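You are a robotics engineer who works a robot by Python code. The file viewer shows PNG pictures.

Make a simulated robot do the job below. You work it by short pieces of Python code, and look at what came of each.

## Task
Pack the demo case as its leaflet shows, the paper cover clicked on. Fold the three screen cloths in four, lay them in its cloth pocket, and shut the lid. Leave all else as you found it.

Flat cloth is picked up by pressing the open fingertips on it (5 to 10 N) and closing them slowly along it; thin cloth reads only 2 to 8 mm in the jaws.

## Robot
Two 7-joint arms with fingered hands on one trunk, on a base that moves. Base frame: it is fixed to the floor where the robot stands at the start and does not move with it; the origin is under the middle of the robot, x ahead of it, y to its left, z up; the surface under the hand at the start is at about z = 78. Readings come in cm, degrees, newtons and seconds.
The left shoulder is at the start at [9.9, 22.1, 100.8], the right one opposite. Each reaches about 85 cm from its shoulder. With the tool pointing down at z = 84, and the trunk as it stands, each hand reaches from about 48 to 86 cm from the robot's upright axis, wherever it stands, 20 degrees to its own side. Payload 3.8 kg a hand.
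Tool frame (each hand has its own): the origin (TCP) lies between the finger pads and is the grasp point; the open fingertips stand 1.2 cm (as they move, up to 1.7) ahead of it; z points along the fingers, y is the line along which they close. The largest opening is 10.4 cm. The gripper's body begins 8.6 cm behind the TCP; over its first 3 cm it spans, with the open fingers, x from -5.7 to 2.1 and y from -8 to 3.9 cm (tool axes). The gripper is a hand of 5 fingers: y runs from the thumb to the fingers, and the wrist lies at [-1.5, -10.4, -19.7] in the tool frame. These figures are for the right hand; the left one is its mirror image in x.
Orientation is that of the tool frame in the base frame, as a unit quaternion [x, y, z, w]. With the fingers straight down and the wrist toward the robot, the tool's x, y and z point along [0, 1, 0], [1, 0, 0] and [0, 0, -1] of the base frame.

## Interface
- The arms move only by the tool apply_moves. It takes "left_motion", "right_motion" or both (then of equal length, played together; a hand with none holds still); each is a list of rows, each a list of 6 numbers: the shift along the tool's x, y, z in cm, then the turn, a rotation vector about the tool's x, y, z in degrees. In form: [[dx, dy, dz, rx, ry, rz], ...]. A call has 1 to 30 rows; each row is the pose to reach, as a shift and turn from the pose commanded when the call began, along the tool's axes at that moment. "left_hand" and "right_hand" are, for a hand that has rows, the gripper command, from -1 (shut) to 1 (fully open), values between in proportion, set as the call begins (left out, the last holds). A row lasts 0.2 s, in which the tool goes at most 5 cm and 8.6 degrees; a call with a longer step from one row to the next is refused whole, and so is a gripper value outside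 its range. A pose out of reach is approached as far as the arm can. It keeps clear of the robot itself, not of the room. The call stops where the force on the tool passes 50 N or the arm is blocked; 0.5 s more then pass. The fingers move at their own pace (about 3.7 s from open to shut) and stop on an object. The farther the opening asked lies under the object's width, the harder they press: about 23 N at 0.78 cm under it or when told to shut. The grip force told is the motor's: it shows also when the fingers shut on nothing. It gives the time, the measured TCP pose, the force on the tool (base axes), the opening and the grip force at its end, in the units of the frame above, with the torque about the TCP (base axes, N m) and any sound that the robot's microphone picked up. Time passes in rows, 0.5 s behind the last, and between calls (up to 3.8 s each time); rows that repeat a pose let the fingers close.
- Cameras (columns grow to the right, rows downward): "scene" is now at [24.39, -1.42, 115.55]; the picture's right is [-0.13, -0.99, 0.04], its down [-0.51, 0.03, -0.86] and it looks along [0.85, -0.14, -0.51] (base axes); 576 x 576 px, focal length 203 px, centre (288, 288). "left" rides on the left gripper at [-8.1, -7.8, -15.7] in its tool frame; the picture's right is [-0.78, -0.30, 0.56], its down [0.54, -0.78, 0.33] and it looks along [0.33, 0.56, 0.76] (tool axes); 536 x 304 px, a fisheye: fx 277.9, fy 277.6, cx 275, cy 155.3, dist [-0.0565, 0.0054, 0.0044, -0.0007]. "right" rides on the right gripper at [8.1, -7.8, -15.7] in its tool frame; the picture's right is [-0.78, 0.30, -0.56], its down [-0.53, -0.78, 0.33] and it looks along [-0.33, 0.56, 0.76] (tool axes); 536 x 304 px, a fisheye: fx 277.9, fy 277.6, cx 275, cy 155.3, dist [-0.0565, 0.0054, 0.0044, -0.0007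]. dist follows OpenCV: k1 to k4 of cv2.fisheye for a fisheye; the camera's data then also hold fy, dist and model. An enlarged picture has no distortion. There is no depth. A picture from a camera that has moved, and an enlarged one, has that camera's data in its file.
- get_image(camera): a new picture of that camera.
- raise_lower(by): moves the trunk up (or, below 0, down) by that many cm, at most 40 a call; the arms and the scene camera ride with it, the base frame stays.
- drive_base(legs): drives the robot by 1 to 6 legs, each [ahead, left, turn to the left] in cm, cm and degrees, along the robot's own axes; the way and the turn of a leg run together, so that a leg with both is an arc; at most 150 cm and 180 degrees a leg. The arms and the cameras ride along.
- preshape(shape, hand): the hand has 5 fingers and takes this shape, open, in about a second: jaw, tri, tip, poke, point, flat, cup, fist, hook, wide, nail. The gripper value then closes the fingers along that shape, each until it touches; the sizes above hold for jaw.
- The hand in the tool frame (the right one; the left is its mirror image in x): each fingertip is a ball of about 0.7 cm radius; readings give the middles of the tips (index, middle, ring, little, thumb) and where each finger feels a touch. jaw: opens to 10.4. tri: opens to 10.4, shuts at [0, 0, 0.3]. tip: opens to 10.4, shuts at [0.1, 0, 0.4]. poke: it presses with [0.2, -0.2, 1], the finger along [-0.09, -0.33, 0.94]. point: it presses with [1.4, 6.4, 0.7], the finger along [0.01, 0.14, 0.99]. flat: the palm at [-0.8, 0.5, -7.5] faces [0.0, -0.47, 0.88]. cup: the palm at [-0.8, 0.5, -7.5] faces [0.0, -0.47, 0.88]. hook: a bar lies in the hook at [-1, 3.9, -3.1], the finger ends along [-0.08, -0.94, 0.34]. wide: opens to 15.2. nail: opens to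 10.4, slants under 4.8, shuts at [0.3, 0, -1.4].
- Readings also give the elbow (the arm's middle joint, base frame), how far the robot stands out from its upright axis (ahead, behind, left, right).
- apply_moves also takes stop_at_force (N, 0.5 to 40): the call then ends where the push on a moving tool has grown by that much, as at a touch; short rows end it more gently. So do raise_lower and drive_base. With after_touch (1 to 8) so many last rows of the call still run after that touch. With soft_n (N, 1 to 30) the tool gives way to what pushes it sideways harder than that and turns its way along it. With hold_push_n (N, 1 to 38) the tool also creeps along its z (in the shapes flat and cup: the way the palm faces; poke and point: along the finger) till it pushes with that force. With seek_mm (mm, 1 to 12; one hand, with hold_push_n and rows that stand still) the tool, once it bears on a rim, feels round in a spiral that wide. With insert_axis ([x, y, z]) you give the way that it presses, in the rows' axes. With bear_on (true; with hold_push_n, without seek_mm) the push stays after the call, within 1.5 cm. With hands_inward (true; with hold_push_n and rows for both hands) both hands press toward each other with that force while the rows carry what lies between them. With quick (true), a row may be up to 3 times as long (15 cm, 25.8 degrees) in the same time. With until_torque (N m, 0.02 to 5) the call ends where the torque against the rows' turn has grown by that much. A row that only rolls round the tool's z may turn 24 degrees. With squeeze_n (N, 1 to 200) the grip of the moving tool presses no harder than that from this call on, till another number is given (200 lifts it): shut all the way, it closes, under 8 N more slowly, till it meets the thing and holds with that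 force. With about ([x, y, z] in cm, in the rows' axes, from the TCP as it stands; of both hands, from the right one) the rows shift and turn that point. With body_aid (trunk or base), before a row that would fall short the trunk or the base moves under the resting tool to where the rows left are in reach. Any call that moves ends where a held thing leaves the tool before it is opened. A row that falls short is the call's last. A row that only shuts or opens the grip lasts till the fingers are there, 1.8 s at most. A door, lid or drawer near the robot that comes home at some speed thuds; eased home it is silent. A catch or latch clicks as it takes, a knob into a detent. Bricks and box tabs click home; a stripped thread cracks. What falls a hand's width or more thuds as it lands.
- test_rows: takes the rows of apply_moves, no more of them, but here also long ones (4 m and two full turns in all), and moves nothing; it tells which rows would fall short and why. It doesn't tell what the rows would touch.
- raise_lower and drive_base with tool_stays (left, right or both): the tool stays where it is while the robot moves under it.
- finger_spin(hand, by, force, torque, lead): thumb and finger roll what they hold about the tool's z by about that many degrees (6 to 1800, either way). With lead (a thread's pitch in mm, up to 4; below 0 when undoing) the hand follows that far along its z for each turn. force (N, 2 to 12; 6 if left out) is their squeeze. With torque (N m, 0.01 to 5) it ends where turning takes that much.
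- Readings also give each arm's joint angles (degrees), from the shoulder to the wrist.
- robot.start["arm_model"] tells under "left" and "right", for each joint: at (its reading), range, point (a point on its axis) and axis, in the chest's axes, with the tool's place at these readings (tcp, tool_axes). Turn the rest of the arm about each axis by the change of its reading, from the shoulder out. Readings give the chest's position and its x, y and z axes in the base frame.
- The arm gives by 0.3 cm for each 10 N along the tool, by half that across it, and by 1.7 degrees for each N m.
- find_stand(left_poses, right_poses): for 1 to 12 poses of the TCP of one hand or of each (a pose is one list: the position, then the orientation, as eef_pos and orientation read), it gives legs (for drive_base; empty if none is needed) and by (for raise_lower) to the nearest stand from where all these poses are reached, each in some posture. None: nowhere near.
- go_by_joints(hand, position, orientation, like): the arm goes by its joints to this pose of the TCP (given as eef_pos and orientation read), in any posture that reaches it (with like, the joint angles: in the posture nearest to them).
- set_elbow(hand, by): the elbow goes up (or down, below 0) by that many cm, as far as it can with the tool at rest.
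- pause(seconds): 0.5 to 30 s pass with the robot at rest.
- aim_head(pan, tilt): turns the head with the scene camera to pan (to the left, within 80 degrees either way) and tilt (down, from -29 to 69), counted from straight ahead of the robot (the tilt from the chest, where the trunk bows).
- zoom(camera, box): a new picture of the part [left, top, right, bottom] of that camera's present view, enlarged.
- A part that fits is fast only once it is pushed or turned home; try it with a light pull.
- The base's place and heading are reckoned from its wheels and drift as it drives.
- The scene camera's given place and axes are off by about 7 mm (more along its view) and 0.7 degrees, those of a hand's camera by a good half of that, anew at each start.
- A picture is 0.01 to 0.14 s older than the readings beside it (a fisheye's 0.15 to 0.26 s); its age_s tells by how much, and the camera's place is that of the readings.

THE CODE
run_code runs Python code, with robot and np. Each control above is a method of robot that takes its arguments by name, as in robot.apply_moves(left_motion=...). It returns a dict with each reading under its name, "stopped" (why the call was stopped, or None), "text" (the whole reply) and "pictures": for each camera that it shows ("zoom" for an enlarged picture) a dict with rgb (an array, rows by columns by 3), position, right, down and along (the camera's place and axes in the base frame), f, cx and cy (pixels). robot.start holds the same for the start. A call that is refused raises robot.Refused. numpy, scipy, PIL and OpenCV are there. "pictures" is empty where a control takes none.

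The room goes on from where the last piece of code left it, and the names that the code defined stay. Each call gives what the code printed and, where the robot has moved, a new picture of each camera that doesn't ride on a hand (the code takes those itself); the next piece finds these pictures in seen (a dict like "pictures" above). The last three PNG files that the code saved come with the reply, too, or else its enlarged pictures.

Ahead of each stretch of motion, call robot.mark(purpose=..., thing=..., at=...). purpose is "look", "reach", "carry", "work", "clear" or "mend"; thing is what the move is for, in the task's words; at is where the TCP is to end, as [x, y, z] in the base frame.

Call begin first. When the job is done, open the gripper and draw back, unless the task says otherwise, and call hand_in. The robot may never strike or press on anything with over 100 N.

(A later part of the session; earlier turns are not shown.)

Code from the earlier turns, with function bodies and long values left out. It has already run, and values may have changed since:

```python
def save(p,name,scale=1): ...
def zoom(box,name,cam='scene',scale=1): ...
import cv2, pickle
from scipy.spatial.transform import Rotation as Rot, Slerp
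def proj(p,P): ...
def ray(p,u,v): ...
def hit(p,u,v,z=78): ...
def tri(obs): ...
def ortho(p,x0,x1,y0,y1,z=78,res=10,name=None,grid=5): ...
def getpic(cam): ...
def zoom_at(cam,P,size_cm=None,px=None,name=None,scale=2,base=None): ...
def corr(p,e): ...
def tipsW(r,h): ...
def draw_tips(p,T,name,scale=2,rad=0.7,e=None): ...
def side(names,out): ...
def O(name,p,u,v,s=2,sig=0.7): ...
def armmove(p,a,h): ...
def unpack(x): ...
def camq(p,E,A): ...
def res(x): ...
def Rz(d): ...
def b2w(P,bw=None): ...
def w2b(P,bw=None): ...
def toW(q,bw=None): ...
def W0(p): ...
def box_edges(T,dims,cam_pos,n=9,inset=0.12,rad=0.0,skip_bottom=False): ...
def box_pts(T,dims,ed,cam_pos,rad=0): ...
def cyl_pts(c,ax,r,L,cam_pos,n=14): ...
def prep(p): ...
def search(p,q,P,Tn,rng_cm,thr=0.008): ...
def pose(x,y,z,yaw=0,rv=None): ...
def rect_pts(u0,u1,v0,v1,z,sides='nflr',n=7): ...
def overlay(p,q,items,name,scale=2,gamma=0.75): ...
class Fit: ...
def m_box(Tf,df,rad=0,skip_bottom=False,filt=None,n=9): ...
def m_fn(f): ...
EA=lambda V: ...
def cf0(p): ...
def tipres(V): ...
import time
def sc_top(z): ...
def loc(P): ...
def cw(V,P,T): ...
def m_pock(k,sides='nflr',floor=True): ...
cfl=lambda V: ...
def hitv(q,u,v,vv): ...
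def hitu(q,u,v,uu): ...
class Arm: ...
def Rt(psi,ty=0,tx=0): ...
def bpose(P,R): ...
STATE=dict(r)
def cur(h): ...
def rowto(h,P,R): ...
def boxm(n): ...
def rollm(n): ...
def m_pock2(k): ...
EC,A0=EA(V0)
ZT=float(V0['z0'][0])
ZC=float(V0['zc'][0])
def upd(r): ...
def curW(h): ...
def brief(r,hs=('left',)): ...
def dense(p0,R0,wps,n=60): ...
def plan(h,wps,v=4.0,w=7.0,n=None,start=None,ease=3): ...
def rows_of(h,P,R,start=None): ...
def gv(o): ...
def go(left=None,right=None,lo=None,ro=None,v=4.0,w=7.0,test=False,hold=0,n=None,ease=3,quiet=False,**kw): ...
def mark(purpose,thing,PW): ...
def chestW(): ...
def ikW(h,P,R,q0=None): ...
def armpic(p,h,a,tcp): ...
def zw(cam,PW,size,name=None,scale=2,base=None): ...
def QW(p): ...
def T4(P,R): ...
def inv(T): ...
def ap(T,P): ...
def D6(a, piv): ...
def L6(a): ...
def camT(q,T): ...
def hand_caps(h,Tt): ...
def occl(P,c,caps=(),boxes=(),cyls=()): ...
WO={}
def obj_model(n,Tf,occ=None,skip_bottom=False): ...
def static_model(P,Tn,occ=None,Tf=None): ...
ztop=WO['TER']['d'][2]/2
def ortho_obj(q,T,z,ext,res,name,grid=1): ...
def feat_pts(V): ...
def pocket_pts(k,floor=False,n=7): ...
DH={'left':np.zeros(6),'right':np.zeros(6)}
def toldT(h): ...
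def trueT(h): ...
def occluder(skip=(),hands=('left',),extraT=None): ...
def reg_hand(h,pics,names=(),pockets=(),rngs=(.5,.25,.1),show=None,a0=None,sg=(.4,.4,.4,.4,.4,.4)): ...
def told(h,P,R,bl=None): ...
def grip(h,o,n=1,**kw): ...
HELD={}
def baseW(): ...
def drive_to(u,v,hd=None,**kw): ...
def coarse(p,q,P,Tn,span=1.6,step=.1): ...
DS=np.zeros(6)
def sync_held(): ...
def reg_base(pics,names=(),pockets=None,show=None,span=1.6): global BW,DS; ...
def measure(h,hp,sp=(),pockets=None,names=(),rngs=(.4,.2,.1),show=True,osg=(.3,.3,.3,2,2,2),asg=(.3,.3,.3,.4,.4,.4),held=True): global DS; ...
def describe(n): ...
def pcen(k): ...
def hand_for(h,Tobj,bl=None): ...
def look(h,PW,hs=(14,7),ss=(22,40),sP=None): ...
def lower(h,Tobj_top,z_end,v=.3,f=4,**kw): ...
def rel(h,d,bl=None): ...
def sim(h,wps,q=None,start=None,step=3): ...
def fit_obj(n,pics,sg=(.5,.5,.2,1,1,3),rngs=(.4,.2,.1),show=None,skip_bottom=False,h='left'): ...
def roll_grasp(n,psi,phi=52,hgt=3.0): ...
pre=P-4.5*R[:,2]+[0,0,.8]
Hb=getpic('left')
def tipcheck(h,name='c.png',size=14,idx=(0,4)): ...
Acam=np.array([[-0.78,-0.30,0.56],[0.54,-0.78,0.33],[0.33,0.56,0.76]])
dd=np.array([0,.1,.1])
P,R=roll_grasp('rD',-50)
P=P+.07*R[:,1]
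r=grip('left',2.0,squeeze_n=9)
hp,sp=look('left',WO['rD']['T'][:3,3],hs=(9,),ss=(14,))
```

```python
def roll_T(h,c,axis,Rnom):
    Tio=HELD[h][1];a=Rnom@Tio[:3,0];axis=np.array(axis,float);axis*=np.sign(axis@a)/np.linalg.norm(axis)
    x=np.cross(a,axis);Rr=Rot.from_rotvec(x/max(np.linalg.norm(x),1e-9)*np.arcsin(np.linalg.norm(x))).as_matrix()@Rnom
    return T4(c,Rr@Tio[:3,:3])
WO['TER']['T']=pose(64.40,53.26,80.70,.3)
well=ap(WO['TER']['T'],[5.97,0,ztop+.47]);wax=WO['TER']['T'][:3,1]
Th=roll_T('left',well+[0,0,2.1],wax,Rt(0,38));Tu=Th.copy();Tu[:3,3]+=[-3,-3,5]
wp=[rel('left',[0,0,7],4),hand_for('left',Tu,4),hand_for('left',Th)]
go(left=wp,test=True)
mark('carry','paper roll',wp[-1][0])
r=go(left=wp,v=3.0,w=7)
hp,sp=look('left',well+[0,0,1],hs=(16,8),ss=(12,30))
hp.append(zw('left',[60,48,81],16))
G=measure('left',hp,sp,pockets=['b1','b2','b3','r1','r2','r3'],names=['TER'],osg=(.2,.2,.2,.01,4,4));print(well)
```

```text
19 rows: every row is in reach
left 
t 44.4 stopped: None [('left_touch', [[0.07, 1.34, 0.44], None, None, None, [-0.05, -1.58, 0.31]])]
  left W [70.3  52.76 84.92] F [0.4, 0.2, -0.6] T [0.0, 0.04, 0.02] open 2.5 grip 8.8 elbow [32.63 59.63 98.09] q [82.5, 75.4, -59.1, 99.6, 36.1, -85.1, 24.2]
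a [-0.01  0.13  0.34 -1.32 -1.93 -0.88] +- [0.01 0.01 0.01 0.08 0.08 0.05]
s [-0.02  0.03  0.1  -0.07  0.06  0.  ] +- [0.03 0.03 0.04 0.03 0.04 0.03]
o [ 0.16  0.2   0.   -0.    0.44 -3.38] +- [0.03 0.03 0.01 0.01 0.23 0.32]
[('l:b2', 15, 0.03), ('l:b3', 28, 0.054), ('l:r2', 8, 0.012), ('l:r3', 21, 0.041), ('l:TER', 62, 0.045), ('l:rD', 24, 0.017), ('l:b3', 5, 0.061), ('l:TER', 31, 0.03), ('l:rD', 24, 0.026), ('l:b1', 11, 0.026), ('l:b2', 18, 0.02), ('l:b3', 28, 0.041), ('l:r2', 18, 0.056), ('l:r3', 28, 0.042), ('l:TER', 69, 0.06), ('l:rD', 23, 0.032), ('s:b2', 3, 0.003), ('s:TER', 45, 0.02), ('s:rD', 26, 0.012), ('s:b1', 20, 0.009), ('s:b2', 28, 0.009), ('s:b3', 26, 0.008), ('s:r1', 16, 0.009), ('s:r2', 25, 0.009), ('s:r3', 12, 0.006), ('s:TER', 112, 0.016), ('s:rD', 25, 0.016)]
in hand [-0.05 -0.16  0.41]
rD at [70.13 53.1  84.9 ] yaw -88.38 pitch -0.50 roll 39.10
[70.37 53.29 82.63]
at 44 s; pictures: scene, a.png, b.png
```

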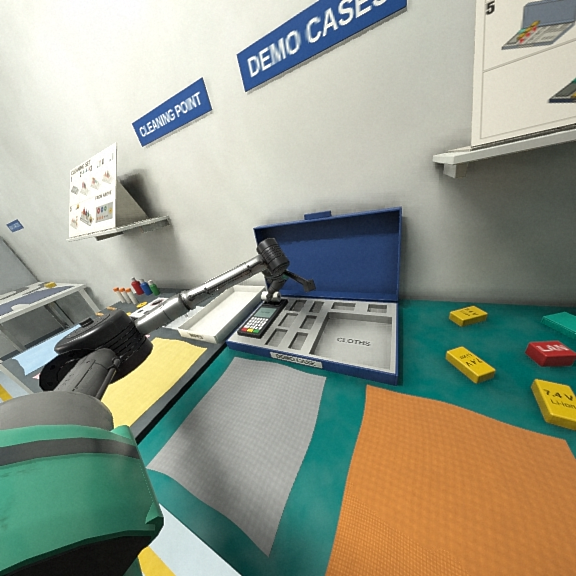

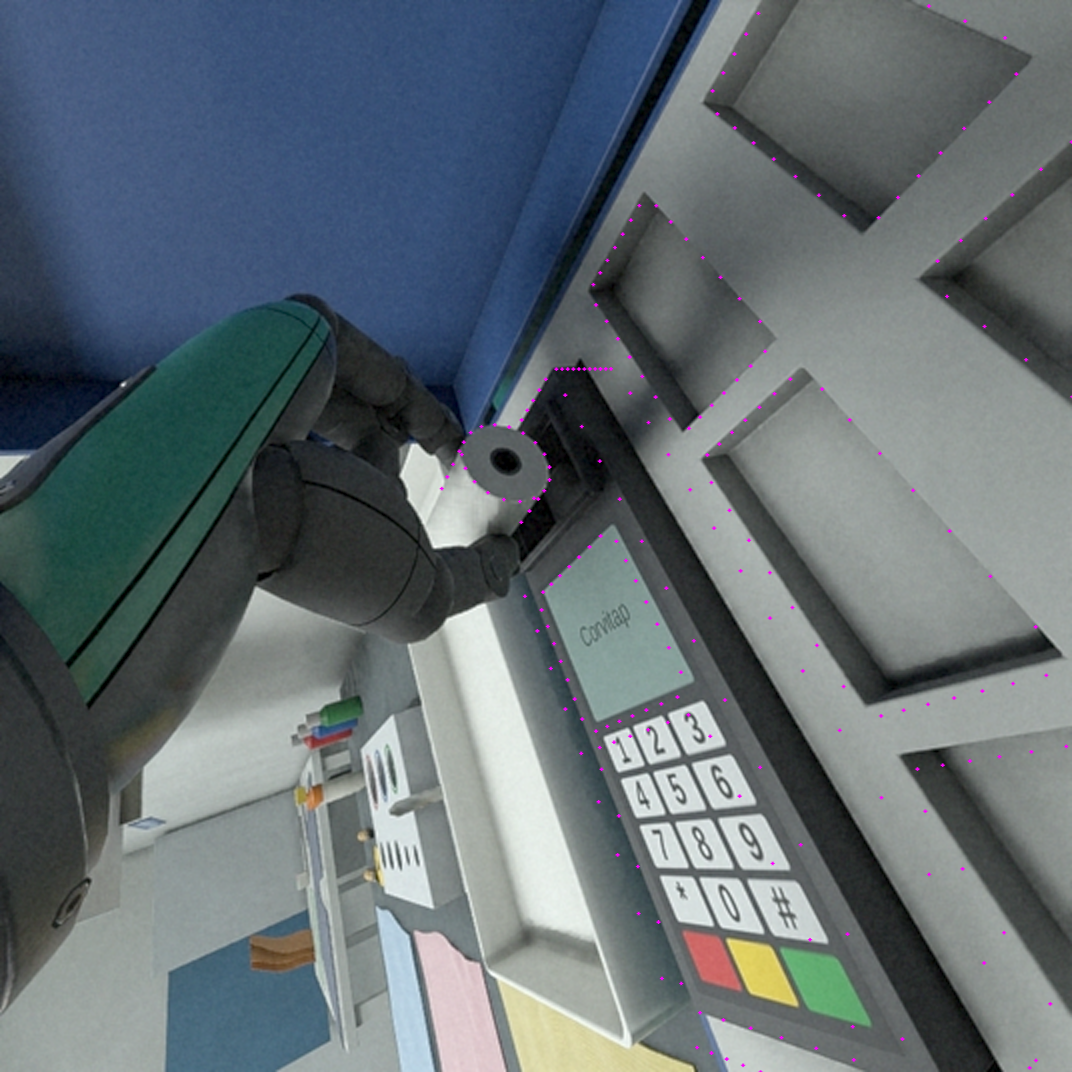

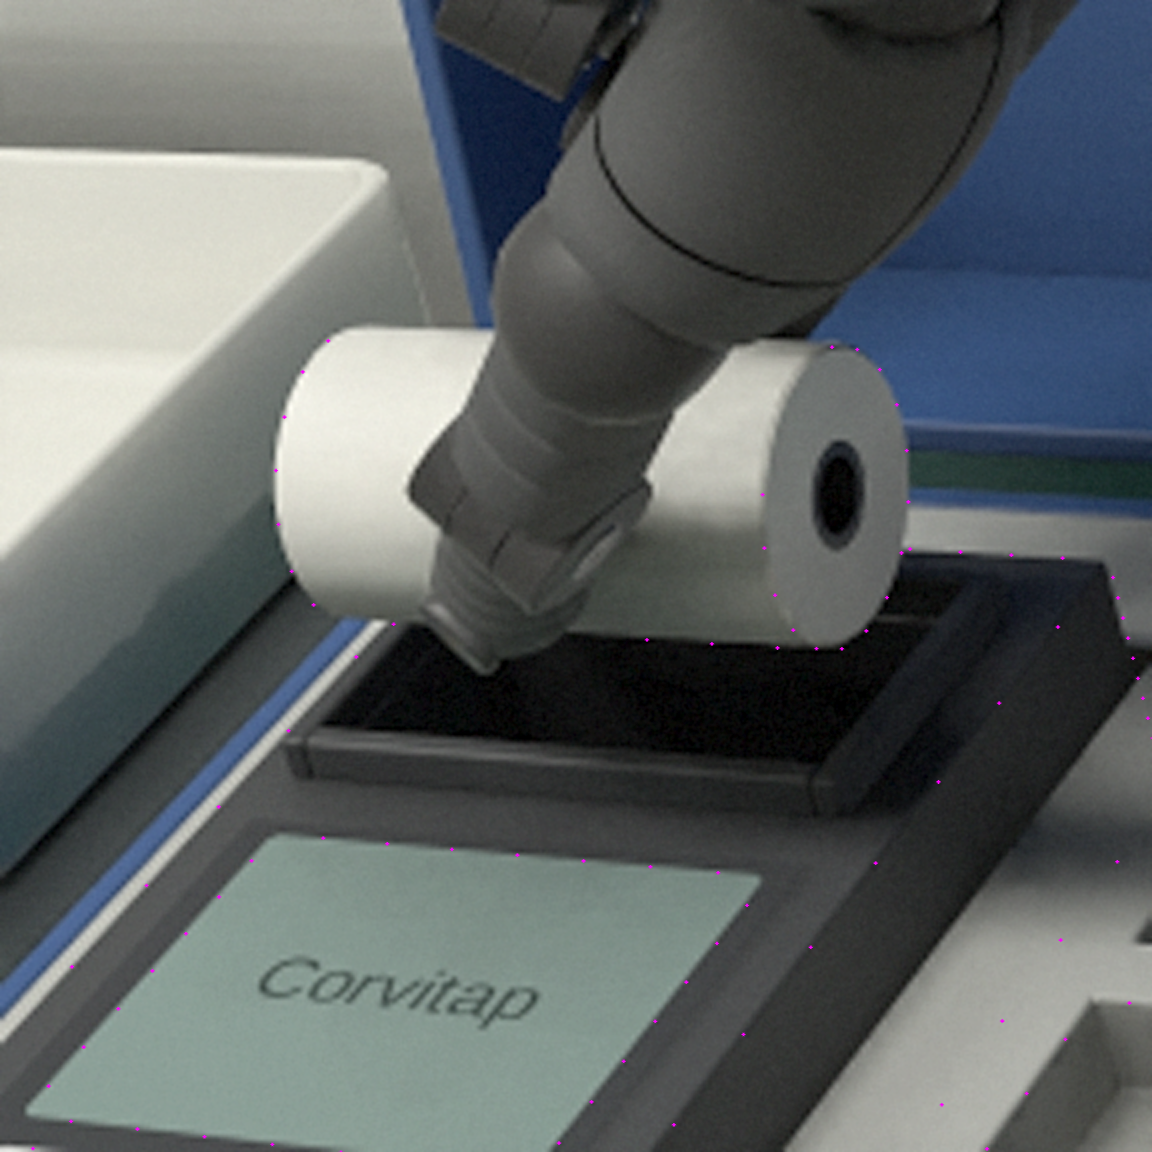

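```python
def search(p,q,P,Tn,rng_cm,thr=0.008,N=49):
    g=prep(p);H,W=g.shape[:2];n=len(P)
    if n==0: return np.zeros((0,2)),np.zeros((0,2)),np.zeros(0),np.zeros(0)
    uv=proj(q,P);t=proj(q,P+0.01*Tn)-uv;t/=np.linalg.norm(t,axis=1)[:,None];nr=np.stack([-t[:,1],t[:,0]],1)
    vd=P-q['position'];vd/=np.linalg.norm(vd,axis=1)[:,None];sd=np.cross(Tn,vd);sd/=np.linalg.norm(sd,axis=1)[:,None]
    sc=np.abs(((proj(q,P+0.01*sd)-uv)*nr).sum(1))/0.01
    R=np.maximum(2.5,rng_cm*sc);ok=np.isfinite(uv).all(1)&np.isfinite(R)&(uv[:,0]>R+3)&(uv[:,0]<W-R-3)&(uv[:,1]>R+3)&(uv[:,1]<H-R-3)
    out=np.full((n,2),np.nan);w=np.zeros(n);I=np.where(ok)[0]
    if len(I)==0: return out,nr,w,sc
    e=np.linspace(-1,1,N);s=R[I,None]*e;b=np.maximum(.5,R[I]/(N-1))[:,None];k=np.arange(-2,2.1,1.)
    def smp(s):
        pts=(uv[I,None,None]+s[...,None,None]*nr[I,None,None]+k[None,None,:,None]*t[I,None,None]-.5).astype(np.float32)
        return cv2.remap(g.astype(np.float32),pts[...,0].reshape(len(I),-1),pts[...,1].reshape(len(I),-1),cv2.INTER_LINEAR).reshape(len(I),N,5,3).mean(2)
    gr=np.linalg.norm(smp(s+b)-smp(s-b),axis=-1)
    j=np.argmax(np.sqrt(gr)*np.exp(-.5*(e/1.1)**2),1);ii=np.arange(len(I));gm=gr[ii,j];sj=s[ii,j]
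    ww=np.clip(gr-.6*gm[:,None],0,None)*(np.abs(s-sj[:,None])<=np.maximum(1.6,2.1*b));sm=(ww*s).sum(1)/np.maximum(ww.sum(1),1e-12)
    good=(j>0)&(j<N-1)&(gm>thr);out[I]=uv[I]+nr[I]*sm[:,None];w[I]=np.where(good,np.minimum(1,gm/.03),0)
    return out,nr,w,sc
def occluder(skip=(),hands=('left',),extraT=None):
    caps=sum([hand_caps(h,trueT(h)) for h in hands],[])
    def occ(P,c,me):
        bx=[(o['T'],o['d']) for n,o in WO.items() if o['kind']=='box' and n!=me and n not in skip]
        cy=[(o['T'],o['d']) for n,o in WO.items() if o['kind']=='cyl' and n!=me and n not in skip]
        o=occl(P,c,caps,bx,cy)
        if me: o|=(P[:,2]<ZC+.08)&(P[:,0]>52.4)&(P[:,1]>17.2)&(P[:,1]<59)
        return o
    return occ
def static_pts(q,pockets,names,occ):
    Ps=[];Ts=[]
    for k in pockets: a,b=static_model(*pocket_pts(k),occ)(None,q['position'])(None,q['position']);Ps.append(a);Ts.append(b)
    for m in names: a,b=obj_model(m,lambda V:WO[m]['T'],occ)(None,q['position'])(None,q['position']);Ps.append(a);Ts.append(b)
    return np.vstack(Ps),np.vstack(Ts)
def multistart(h,pics,pockets,names,n=25,sg=np.array([.25,.25,.25,.5,.5,.5]),seed=0):
    sync_held();occ=occluder(hands=(h,));piv=curW(h)[0];qs=[QW(p) for p in pics];rs=np.random.RandomState(seed)
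    M=[static_pts(camT(q,D6(DH[h],piv)),pockets,names,occ) for q in qs];best=[]
    for it in range(n):
        a=DH[h].copy() if it==0 else (np.zeros(6) if it==1 else np.array([0,0,.2,0,0,0])+rs.randn(6)*sg)
        for rg in(.5,.35,.25,.15,.1,.1):
            Js=[];Rs=[];sc_=0
            for p,q,(P,Tn) in zip(pics,qs,M):
                q1=camT(q,D6(a,piv));m,nr,w,sc=search(p,q1,P,Tn,rg);ok=w>0
                if ok.sum()==0: continue
                f=lambda a:((proj(camT(q,D6(a,piv)),P[ok])-m[ok])*nr[ok]).sum(1)/sc[ok]
                r0=f(a);J=np.stack([(f(a+np.eye(6)[i]*.01)-r0)/.01 for i in range(6)],1);ww=np.sqrt(w[ok]/(1+(r0/(rg/3))**2))/(rg/2)
                Js.append(J*ww[:,None]);Rs.append(r0*ww);sc_+=(w[ok]*np.exp(-.5*(r0/.025)**2)).sum()
            J=np.vstack(Js+[np.diag(1/sg)]);r_=np.concatenate(Rs+[a/sg]);a=a-np.linalg.lstsq(J,r_,rcond=None)[0]
        best.append((sc_,a))
    best.sort(key=lambda x:-x[0]);print('multistart',[(round(b[0]),b[1].round(2).tolist()) for b in best[:2]],'worst',round(best[-1][0]));DH[h]=best[0][1];sync_held()
t=time.time();multistart('left',hp,['b1','b2','b3','r1','r2','r3'],['TER']);print(time.time()-t)
G=measure('left',hp,sp,pockets=['b1','b2','b3','r1','r2','r3'],names=['TER'],osg=(.2,.2,.2,.01,4,4),rngs=(.25,.15,.1));print(well)
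```

```text
multistart [(394, [-0.11, -0.02, 0.66, -0.33, -0.23, -0.14]), (394, [-0.11, -0.02, 0.66, -0.33, -0.23, -0.14])] worst 65
1.7241499423980713
a [-0.11 -0.01  0.65 -0.35 -0.19 -0.13] +- [0.01 0.01 0.01 0.05 0.05 0.03]
s [-0.06  0.05  0.1  -0.08  0.04 -0.03] +- [0.04 0.04 0.05 0.04 0.04 0.04]
o [-0.03 -0.06  0.04  0.    0.39  0.57] +- [0.03 0.04 0.01 0.01 0.29 0.38]
[('l:b1', 10, 0.017), ('l:b2', 28, 0.007), ('l:b3', 28, 0.01), ('l:r2', 8, 0.011), ('l:r3', 21, 0.004), ('l:TER', 89, 0.007), ('l:rD', 27, 0.015), ('l:b3', 6, 0.011), ('l:TER', 47, 0.014), ('l:rD', 27, 0.029), ('l:b1', 23, 0.012), ('l:b2', 28, 0.006), ('l:b3', 28, 0.014), ('l:r2', 23, 0.011), ('l:r3', 28, 0.013), ('l:TER', 97, 0.007), ('l:rD', 27, 0.021), ('s:b2', 3, 0.003), ('s:TER', 42, 0.019), ('s:rD', 21, 0.046), ('s:b1', 20, 0.007), ('s:b2', 28, 0.004), ('s:b3', 27, 0.013), ('s:r1', 16, 0.007), ('s:r2', 25, 0.007), ('s:r3', 12, 0.006), ('s:TER', 101, 0.014), ('s:rD', 27, 0.073)]
in hand [-0.06 -0.14  0.48]
rD at [70.04 52.99 85.15] yaw -87.85 pitch -0.86 roll 40.81
[70.37 53.29 82.63]
at 44 s; pictures: a.png, b.png
```

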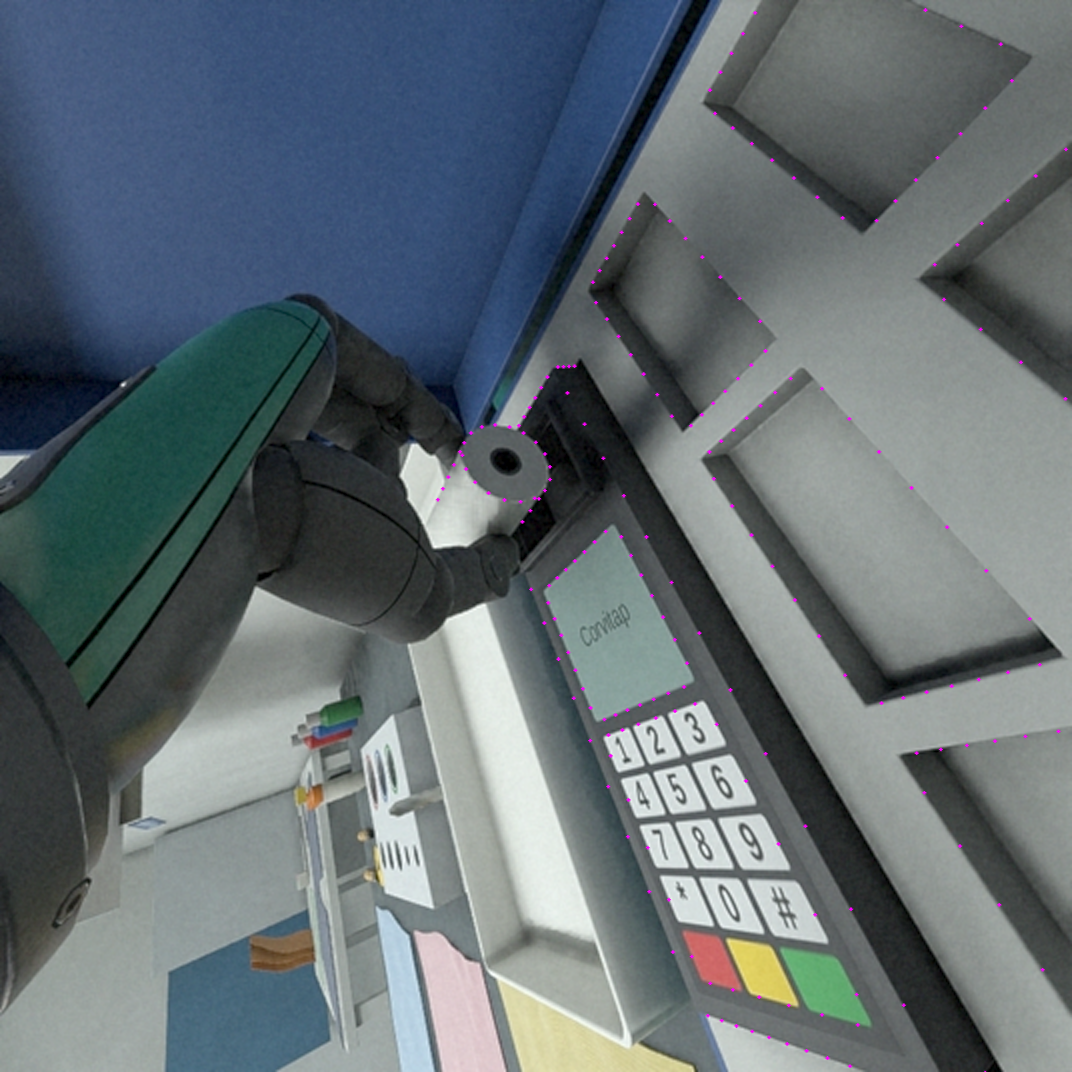

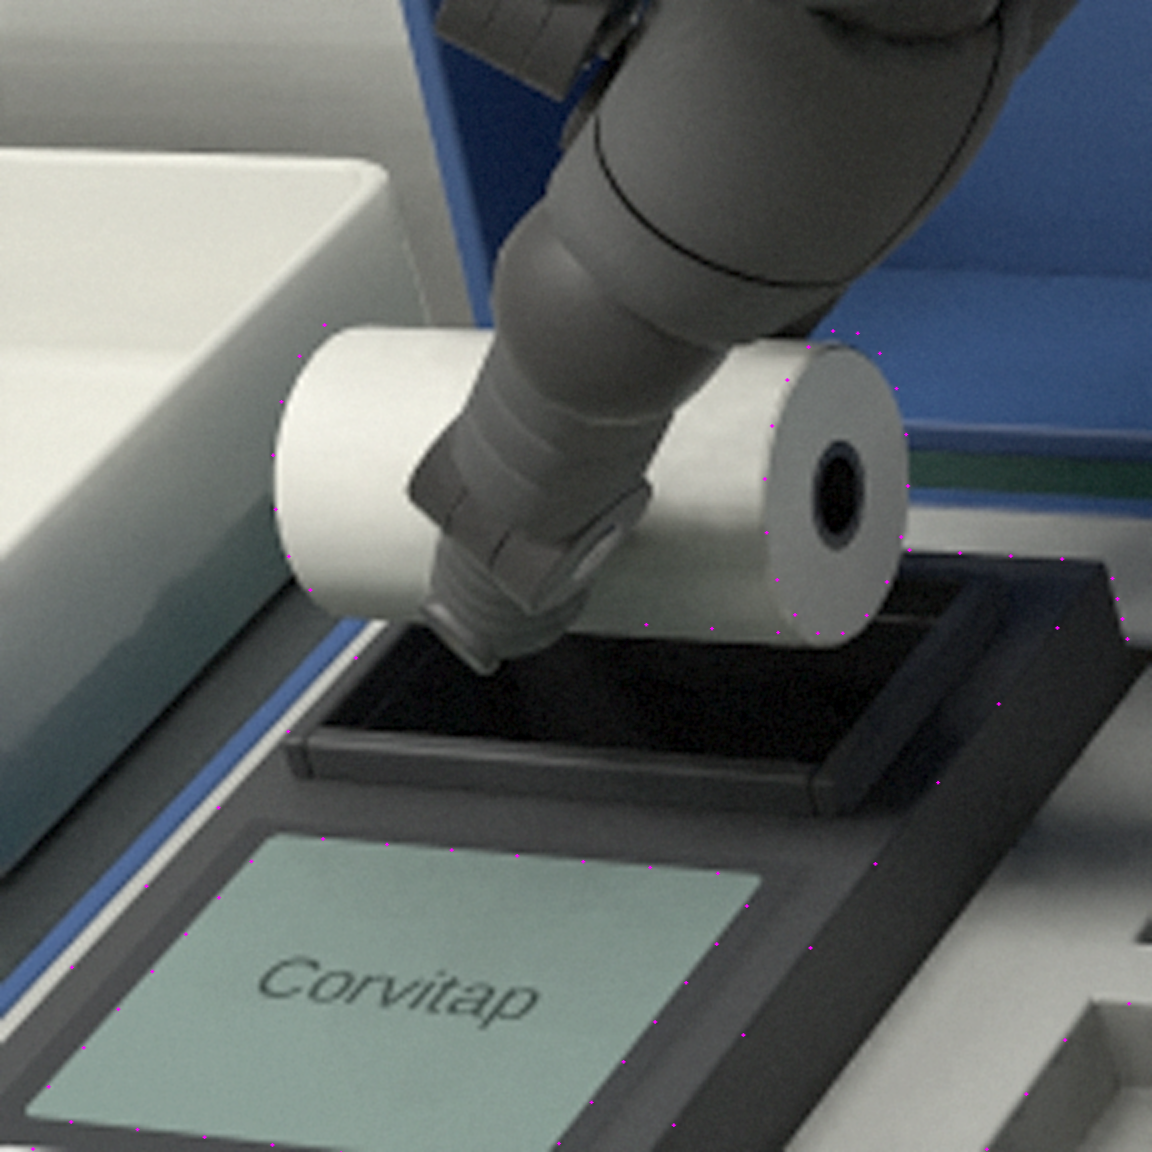

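```python
r=robot.get_image(camera='left');print({k:v for k,v in r.items() if k!='pictures'},r['pictures']['left']['age_s'],r['pictures']['left']['position'],hp[0]['position'],hp[0]['age_s'])
hp,sp=look('left',well+[0,0,1],hs=(16,8),ss=(12,30))
hp.append(zw('left',[60,48,81],16))
multistart('left',hp,['b1','b2','b3','r1','r2','r3'],['TER'],n=10)
G=measure('left',hp,sp,pockets=['b1','b2','b3','r1','r2','r3'],names=['TER'],osg=(.2,.2,.2,.01,4,4),rngs=(.3,.15,.1));print(well)
```

```text
{'stopped': None, 'text': 'taken', 'taken': ''} 0.218 [50.42 52.34 92.57] [50.42 52.34 92.57] 0.218
multistart [(394, [-0.11, -0.02, 0.66, -0.32, -0.23, -0.14]), (394, [-0.11, -0.02, 0.66, -0.32, -0.23, -0.14])] worst 70
a [-0.1  -0.01  0.65 -0.35 -0.18 -0.13] +- [0.01 0.01 0.01 0.05 0.05 0.03]
s [-0.09  0.06  0.11 -0.09  0.02 -0.04] +- [0.04 0.04 0.05 0.04 0.04 0.04]
o [-0.01 -0.03  0.   -0.    0.01  0.22] +- [0.03 0.04 0.01 0.01 0.29 0.39]
[('l:b1', 10, 0.018), ('l:b2', 28, 0.008), ('l:b3', 28, 0.01), ('l:r2', 8, 0.012), ('l:r3', 21, 0.005), ('l:TER', 89, 0.007), ('l:rD', 27, 0.016), ('l:b3', 6, 0.009), ('l:TER', 47, 0.014), ('l:rD', 27, 0.028), ('l:b1', 23, 0.013), ('l:b2', 28, 0.007), ('l:b3', 28, 0.012), ('l:r2', 23, 0.01), ('l:r3', 28, 0.013), ('l:TER', 96, 0.007), ('l:rD', 27, 0.021), ('s:b2', 3, 0.002), ('s:TER', 41, 0.02), ('s:rD', 24, 0.053), ('s:b1', 20, 0.008), ('s:b2', 28, 0.006), ('s:b3', 27, 0.016), ('s:r1', 16, 0.007), ('s:r2', 25, 0.007), ('s:r3', 12, 0.008), ('s:TER', 101, 0.015), ('s:rD', 27, 0.074)]
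in hand [-0.06 -0.13  0.51]
rD at [70.06 53.   85.13] yaw -88.00 pitch -0.70 roll 40.82
[70.37 53.29 82.63]
at 44 s; pictures: a.png, b.png
```

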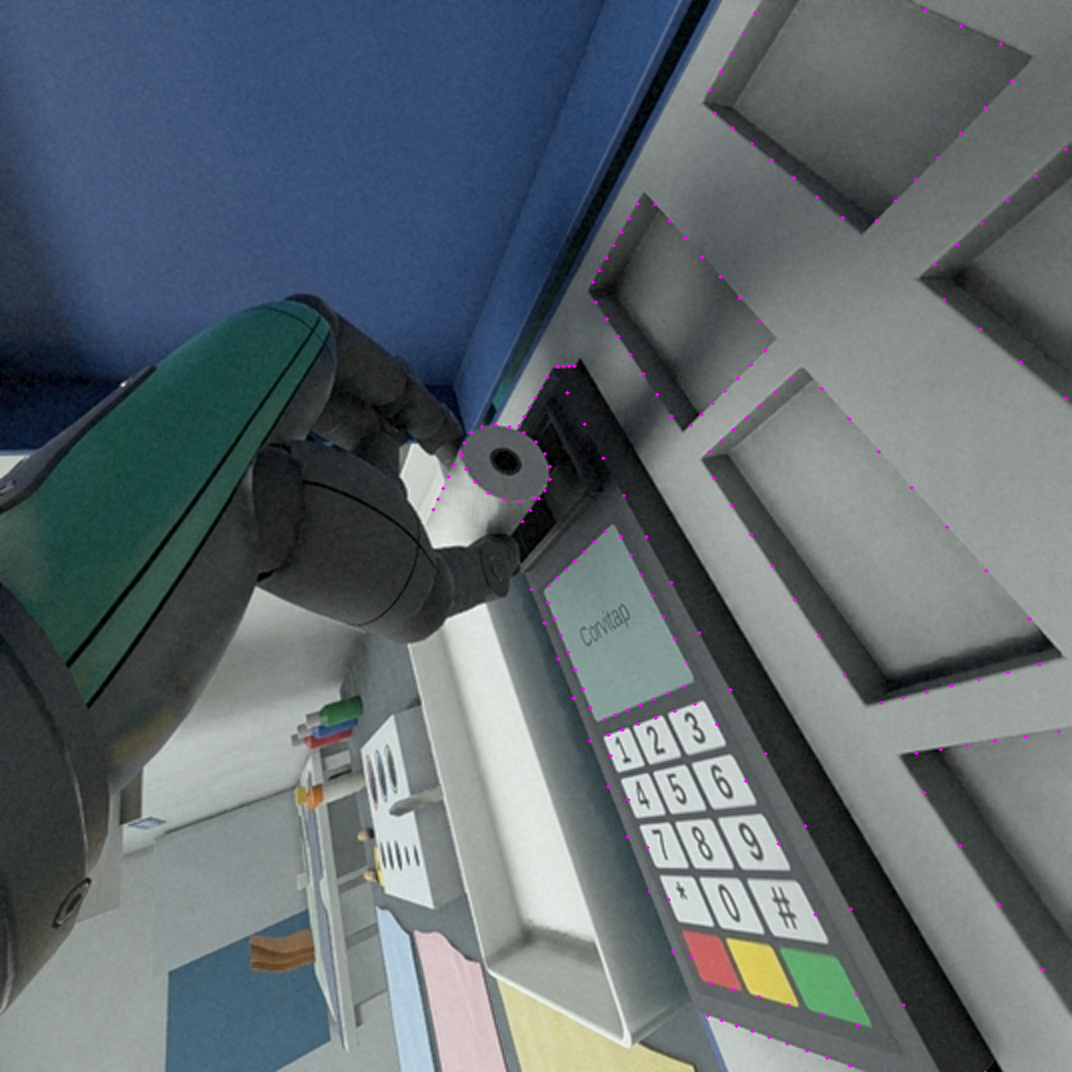

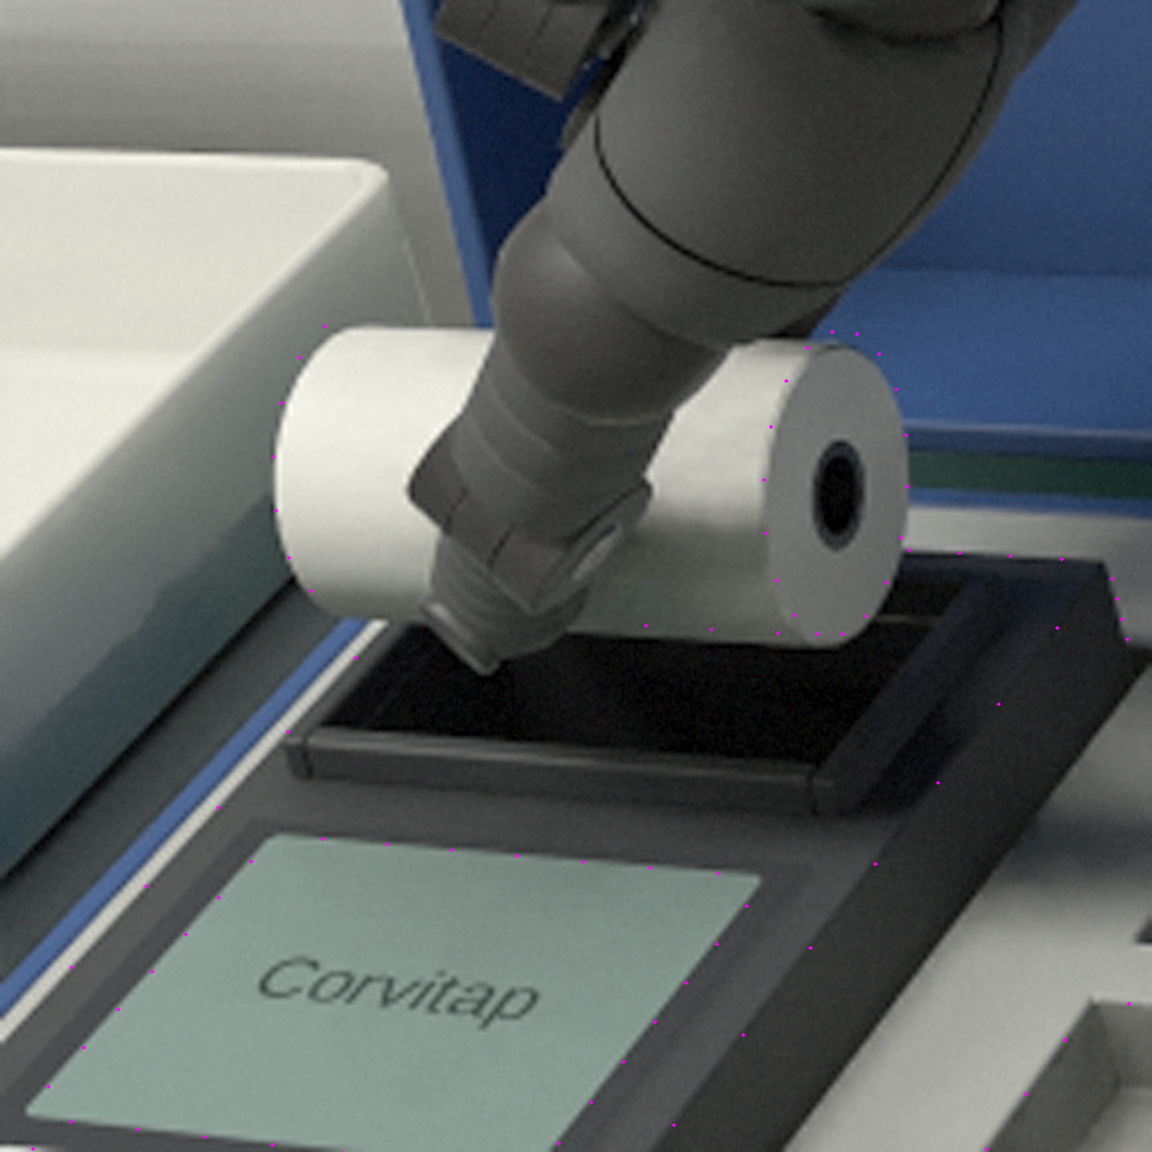

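```python
r=upd(robot.pause(seconds=0.5));brief(r)
hp,sp=look('left',well+[0,0,1],hs=(16,8),ss=(12,30))
hp.append(zw('left',[60,48,81],16))
multistart('left',hp,['b1','b2','b3','r1','r2','r3'],['TER'],n=10)
G=measure('left',hp,sp,pockets=['b1','b2','b3','r1','r2','r3'],names=['TER'],osg=(.2,.2,.2,.01,4,4),rngs=(.3,.15,.1));print(well)
G.show(hp[1],'c.png')
```

```text
t 44.9 stopped: None [('left_mean force', [0.26, 0.24, -0.64]), ('left_touch', [[0.02, 1.3, 0.4], None, None, None, [0.0, -1.66, 0.25]]), ('right_mean force', [0.12, 0.18, 0.07])]
  left W [70.27 52.74 84.93] F [0.3, 0.2, -0.7] T [0.0, 0.02, 0.02] open 2.5 grip 8.9 elbow [32.55 59.65 98.11] q [82.5, 75.5, -59.1, 99.8, 36.1, -85.0, 24.3]
multistart [(389, [0.06, 0.11, 0.25, -0.2, -0.38, -0.08]), (389, [0.06, 0.11, 0.25, -0.2, -0.38, -0.08])] worst 79
a [ 0.06  0.11  0.25 -0.22 -0.36 -0.07] +- [0.01 0.01 0.01 0.05 0.05 0.03]
s [-0.06  0.09  0.11 -0.12  0.04 -0.06] +- [0.04 0.04 0.05 0.04 0.04 0.04]
o [-0.03 -0.02 -0.03  0.   -0.52  0.28] +- [0.03 0.03 0.01 0.01 0.24 0.3 ]
[('l:b1', 9, 0.018), ('l:b2', 28, 0.011), ('l:b3', 28, 0.007), ('l:r2', 8, 0.014), ('l:r3', 20, 0.005), ('l:TER', 84, 0.007), ('l:rD', 27, 0.022), ('l:b3', 8, 0.014), ('l:TER', 43, 0.015), ('l:rD', 27, 0.023), ('l:b1', 23, 0.013), ('l:b2', 28, 0.004), ('l:b3', 28, 0.011), ('l:r2', 23, 0.011), ('l:r3', 28, 0.01), ('l:TER', 95, 0.007), ('l:rD', 27, 0.015), ('s:b2', 3, 0.032), ('s:TER', 40, 0.032), ('s:rD', 28, 0.008), ('s:b1', 20, 0.009), ('s:b2', 28, 0.007), ('s:b3', 25, 0.009), ('s:r1', 16, 0.006), ('s:r2', 25, 0.007), ('s:r3', 12, 0.008), ('s:TER', 100, 0.011), ('s:rD', 28, 0.014)]
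in hand [-0.03 -0.09  0.52]
rD at [70.23 53.14 84.74] yaw -88.54 pitch -1.02 roll 40.49
[70.37 53.29 82.63]
at 45 s; pictures: scene, a.png, b.png, c.png
```

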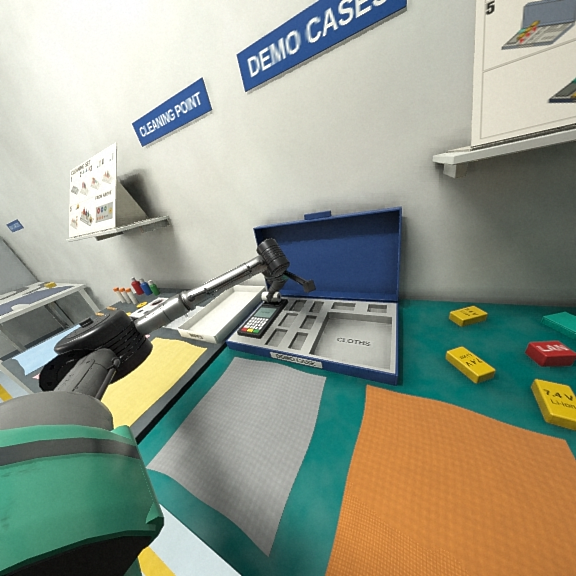

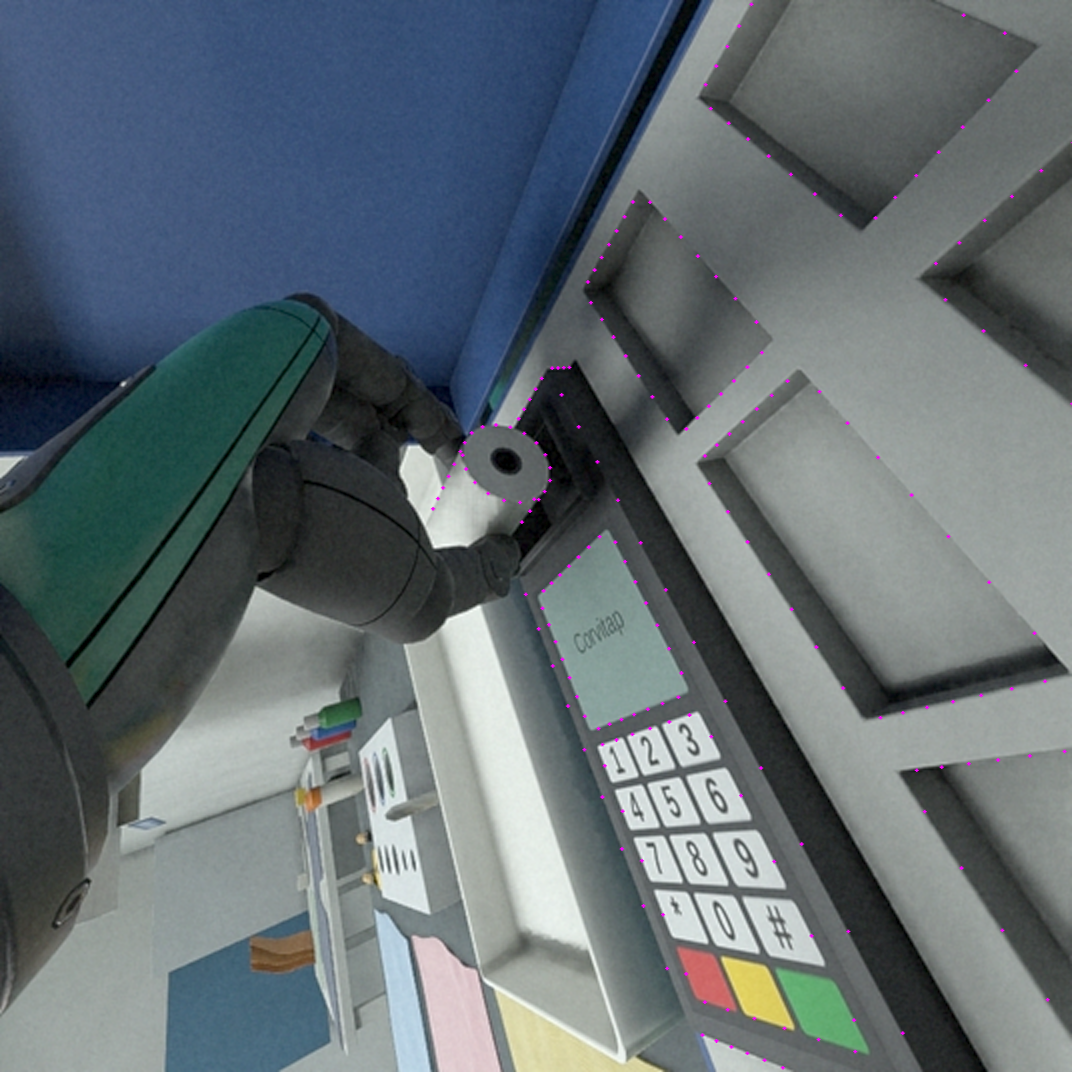

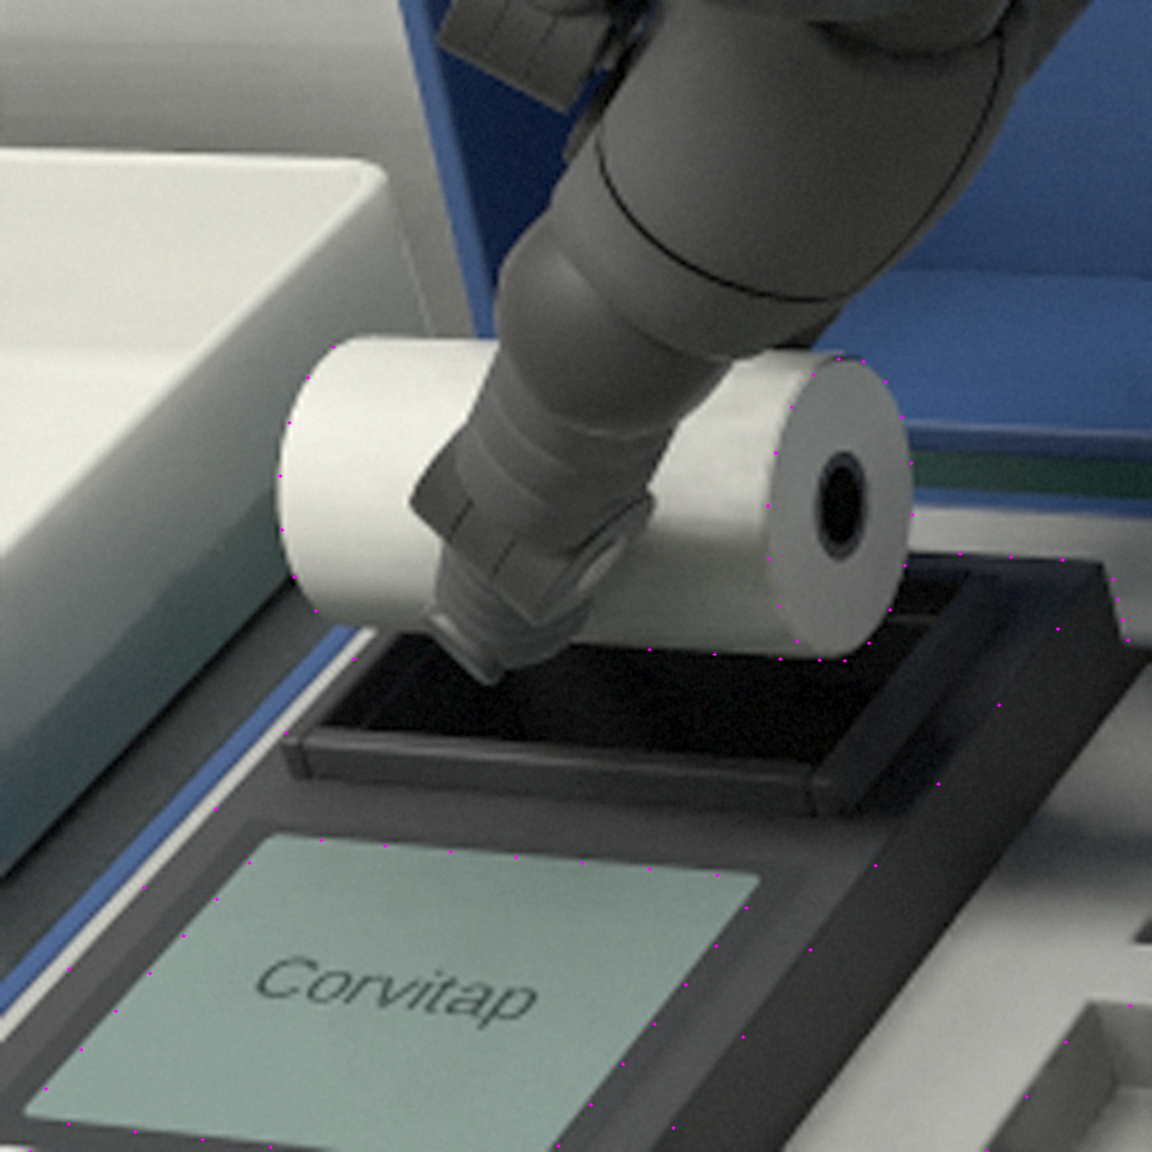

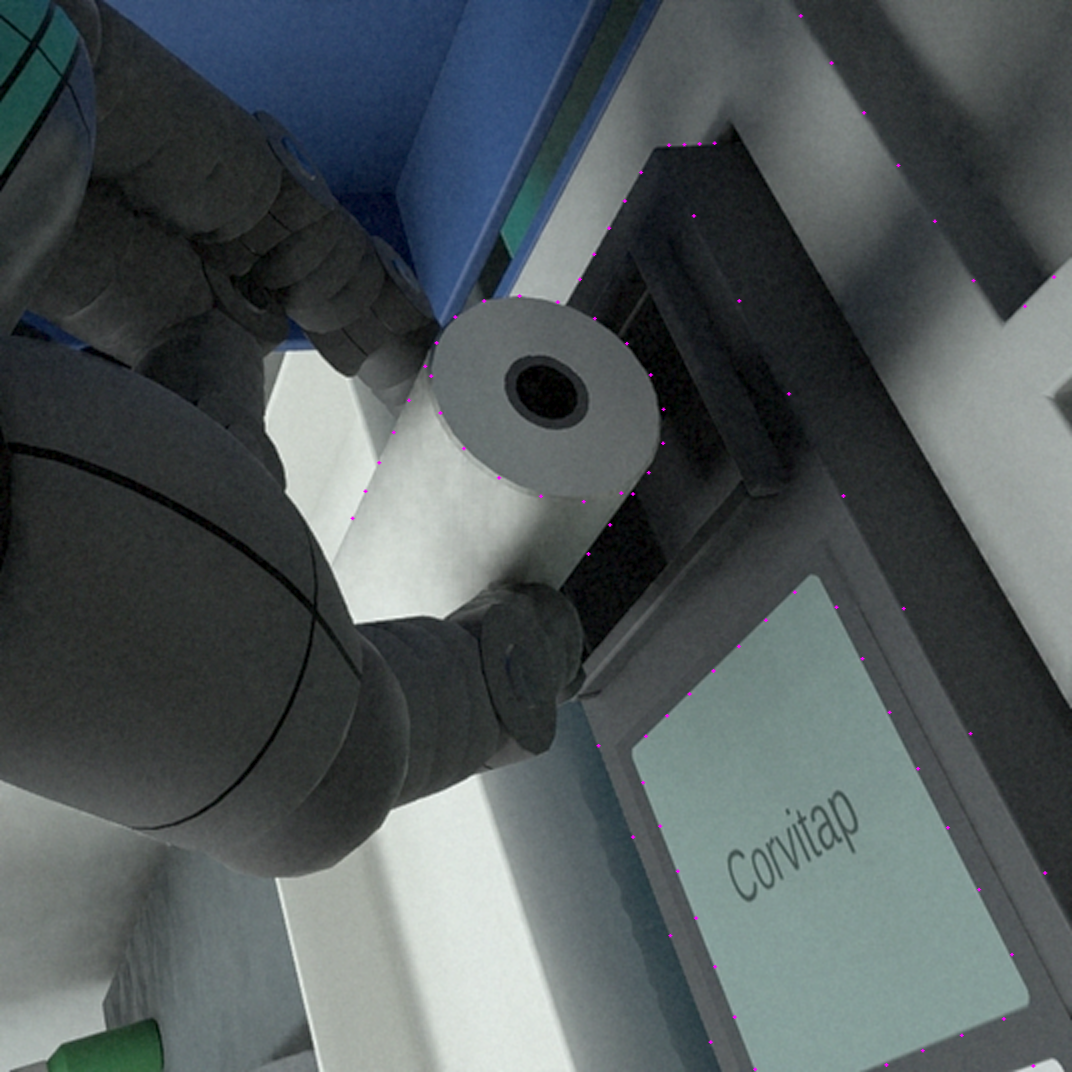

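```python
fit_obj('TER',hp+sp,sg=(.1,.1,.1,.3,.3,.5),rngs=(.12,.08))
well=ap(WO['TER']['T'],[5.97,0,ztop+.47]);wax=WO['TER']['T'][:3,1];print(well)
Th=roll_T('left',well+[0,0,1.75],wax,trueT('left')[:3,:3])
r=lower('left',Th,well[2]+.8,v=.3,f=3,hold=1)
sync_held();describe('rD')
hp,sp=look('left',well+[0,0,1],hs=(8,),ss=(12,));save(hp[0],'a.png',2);save(sp[0],'b.png',2)
```

```text
TER at [64.4  53.28 80.69] yaw 0.50 pitch -0.02 roll -0.11
[('TER', 85, 96, 0.005), ('TER', 43, 96, 0.007), ('TER', 95, 96, 0.008), ('TER', 40, 100, 0.025), ('TER', 100, 100, 0.012)]
[70.37 53.33 82.62]
t 46.5 stopped: None [('left_touch', [[-0.02, 1.35, 0.44], None, None, None, [-0.03, -1.6, 0.23]])]
  left W [70.52 52.97 83.65] F [0.3, 0.3, -0.5] T [-0.03, 0.02, 0.02] open 2.5 grip 9.3 elbow [32.27 59.83 97.99] q [81.0, 76.2, -59.3, 99.3, 36.6, -82.1, 24.8]
rD at [70.49 53.36 83.46] yaw -89.35 pitch -0.12 roll 40.56
at 47 s; pictures: scene, a.png, b.png
```

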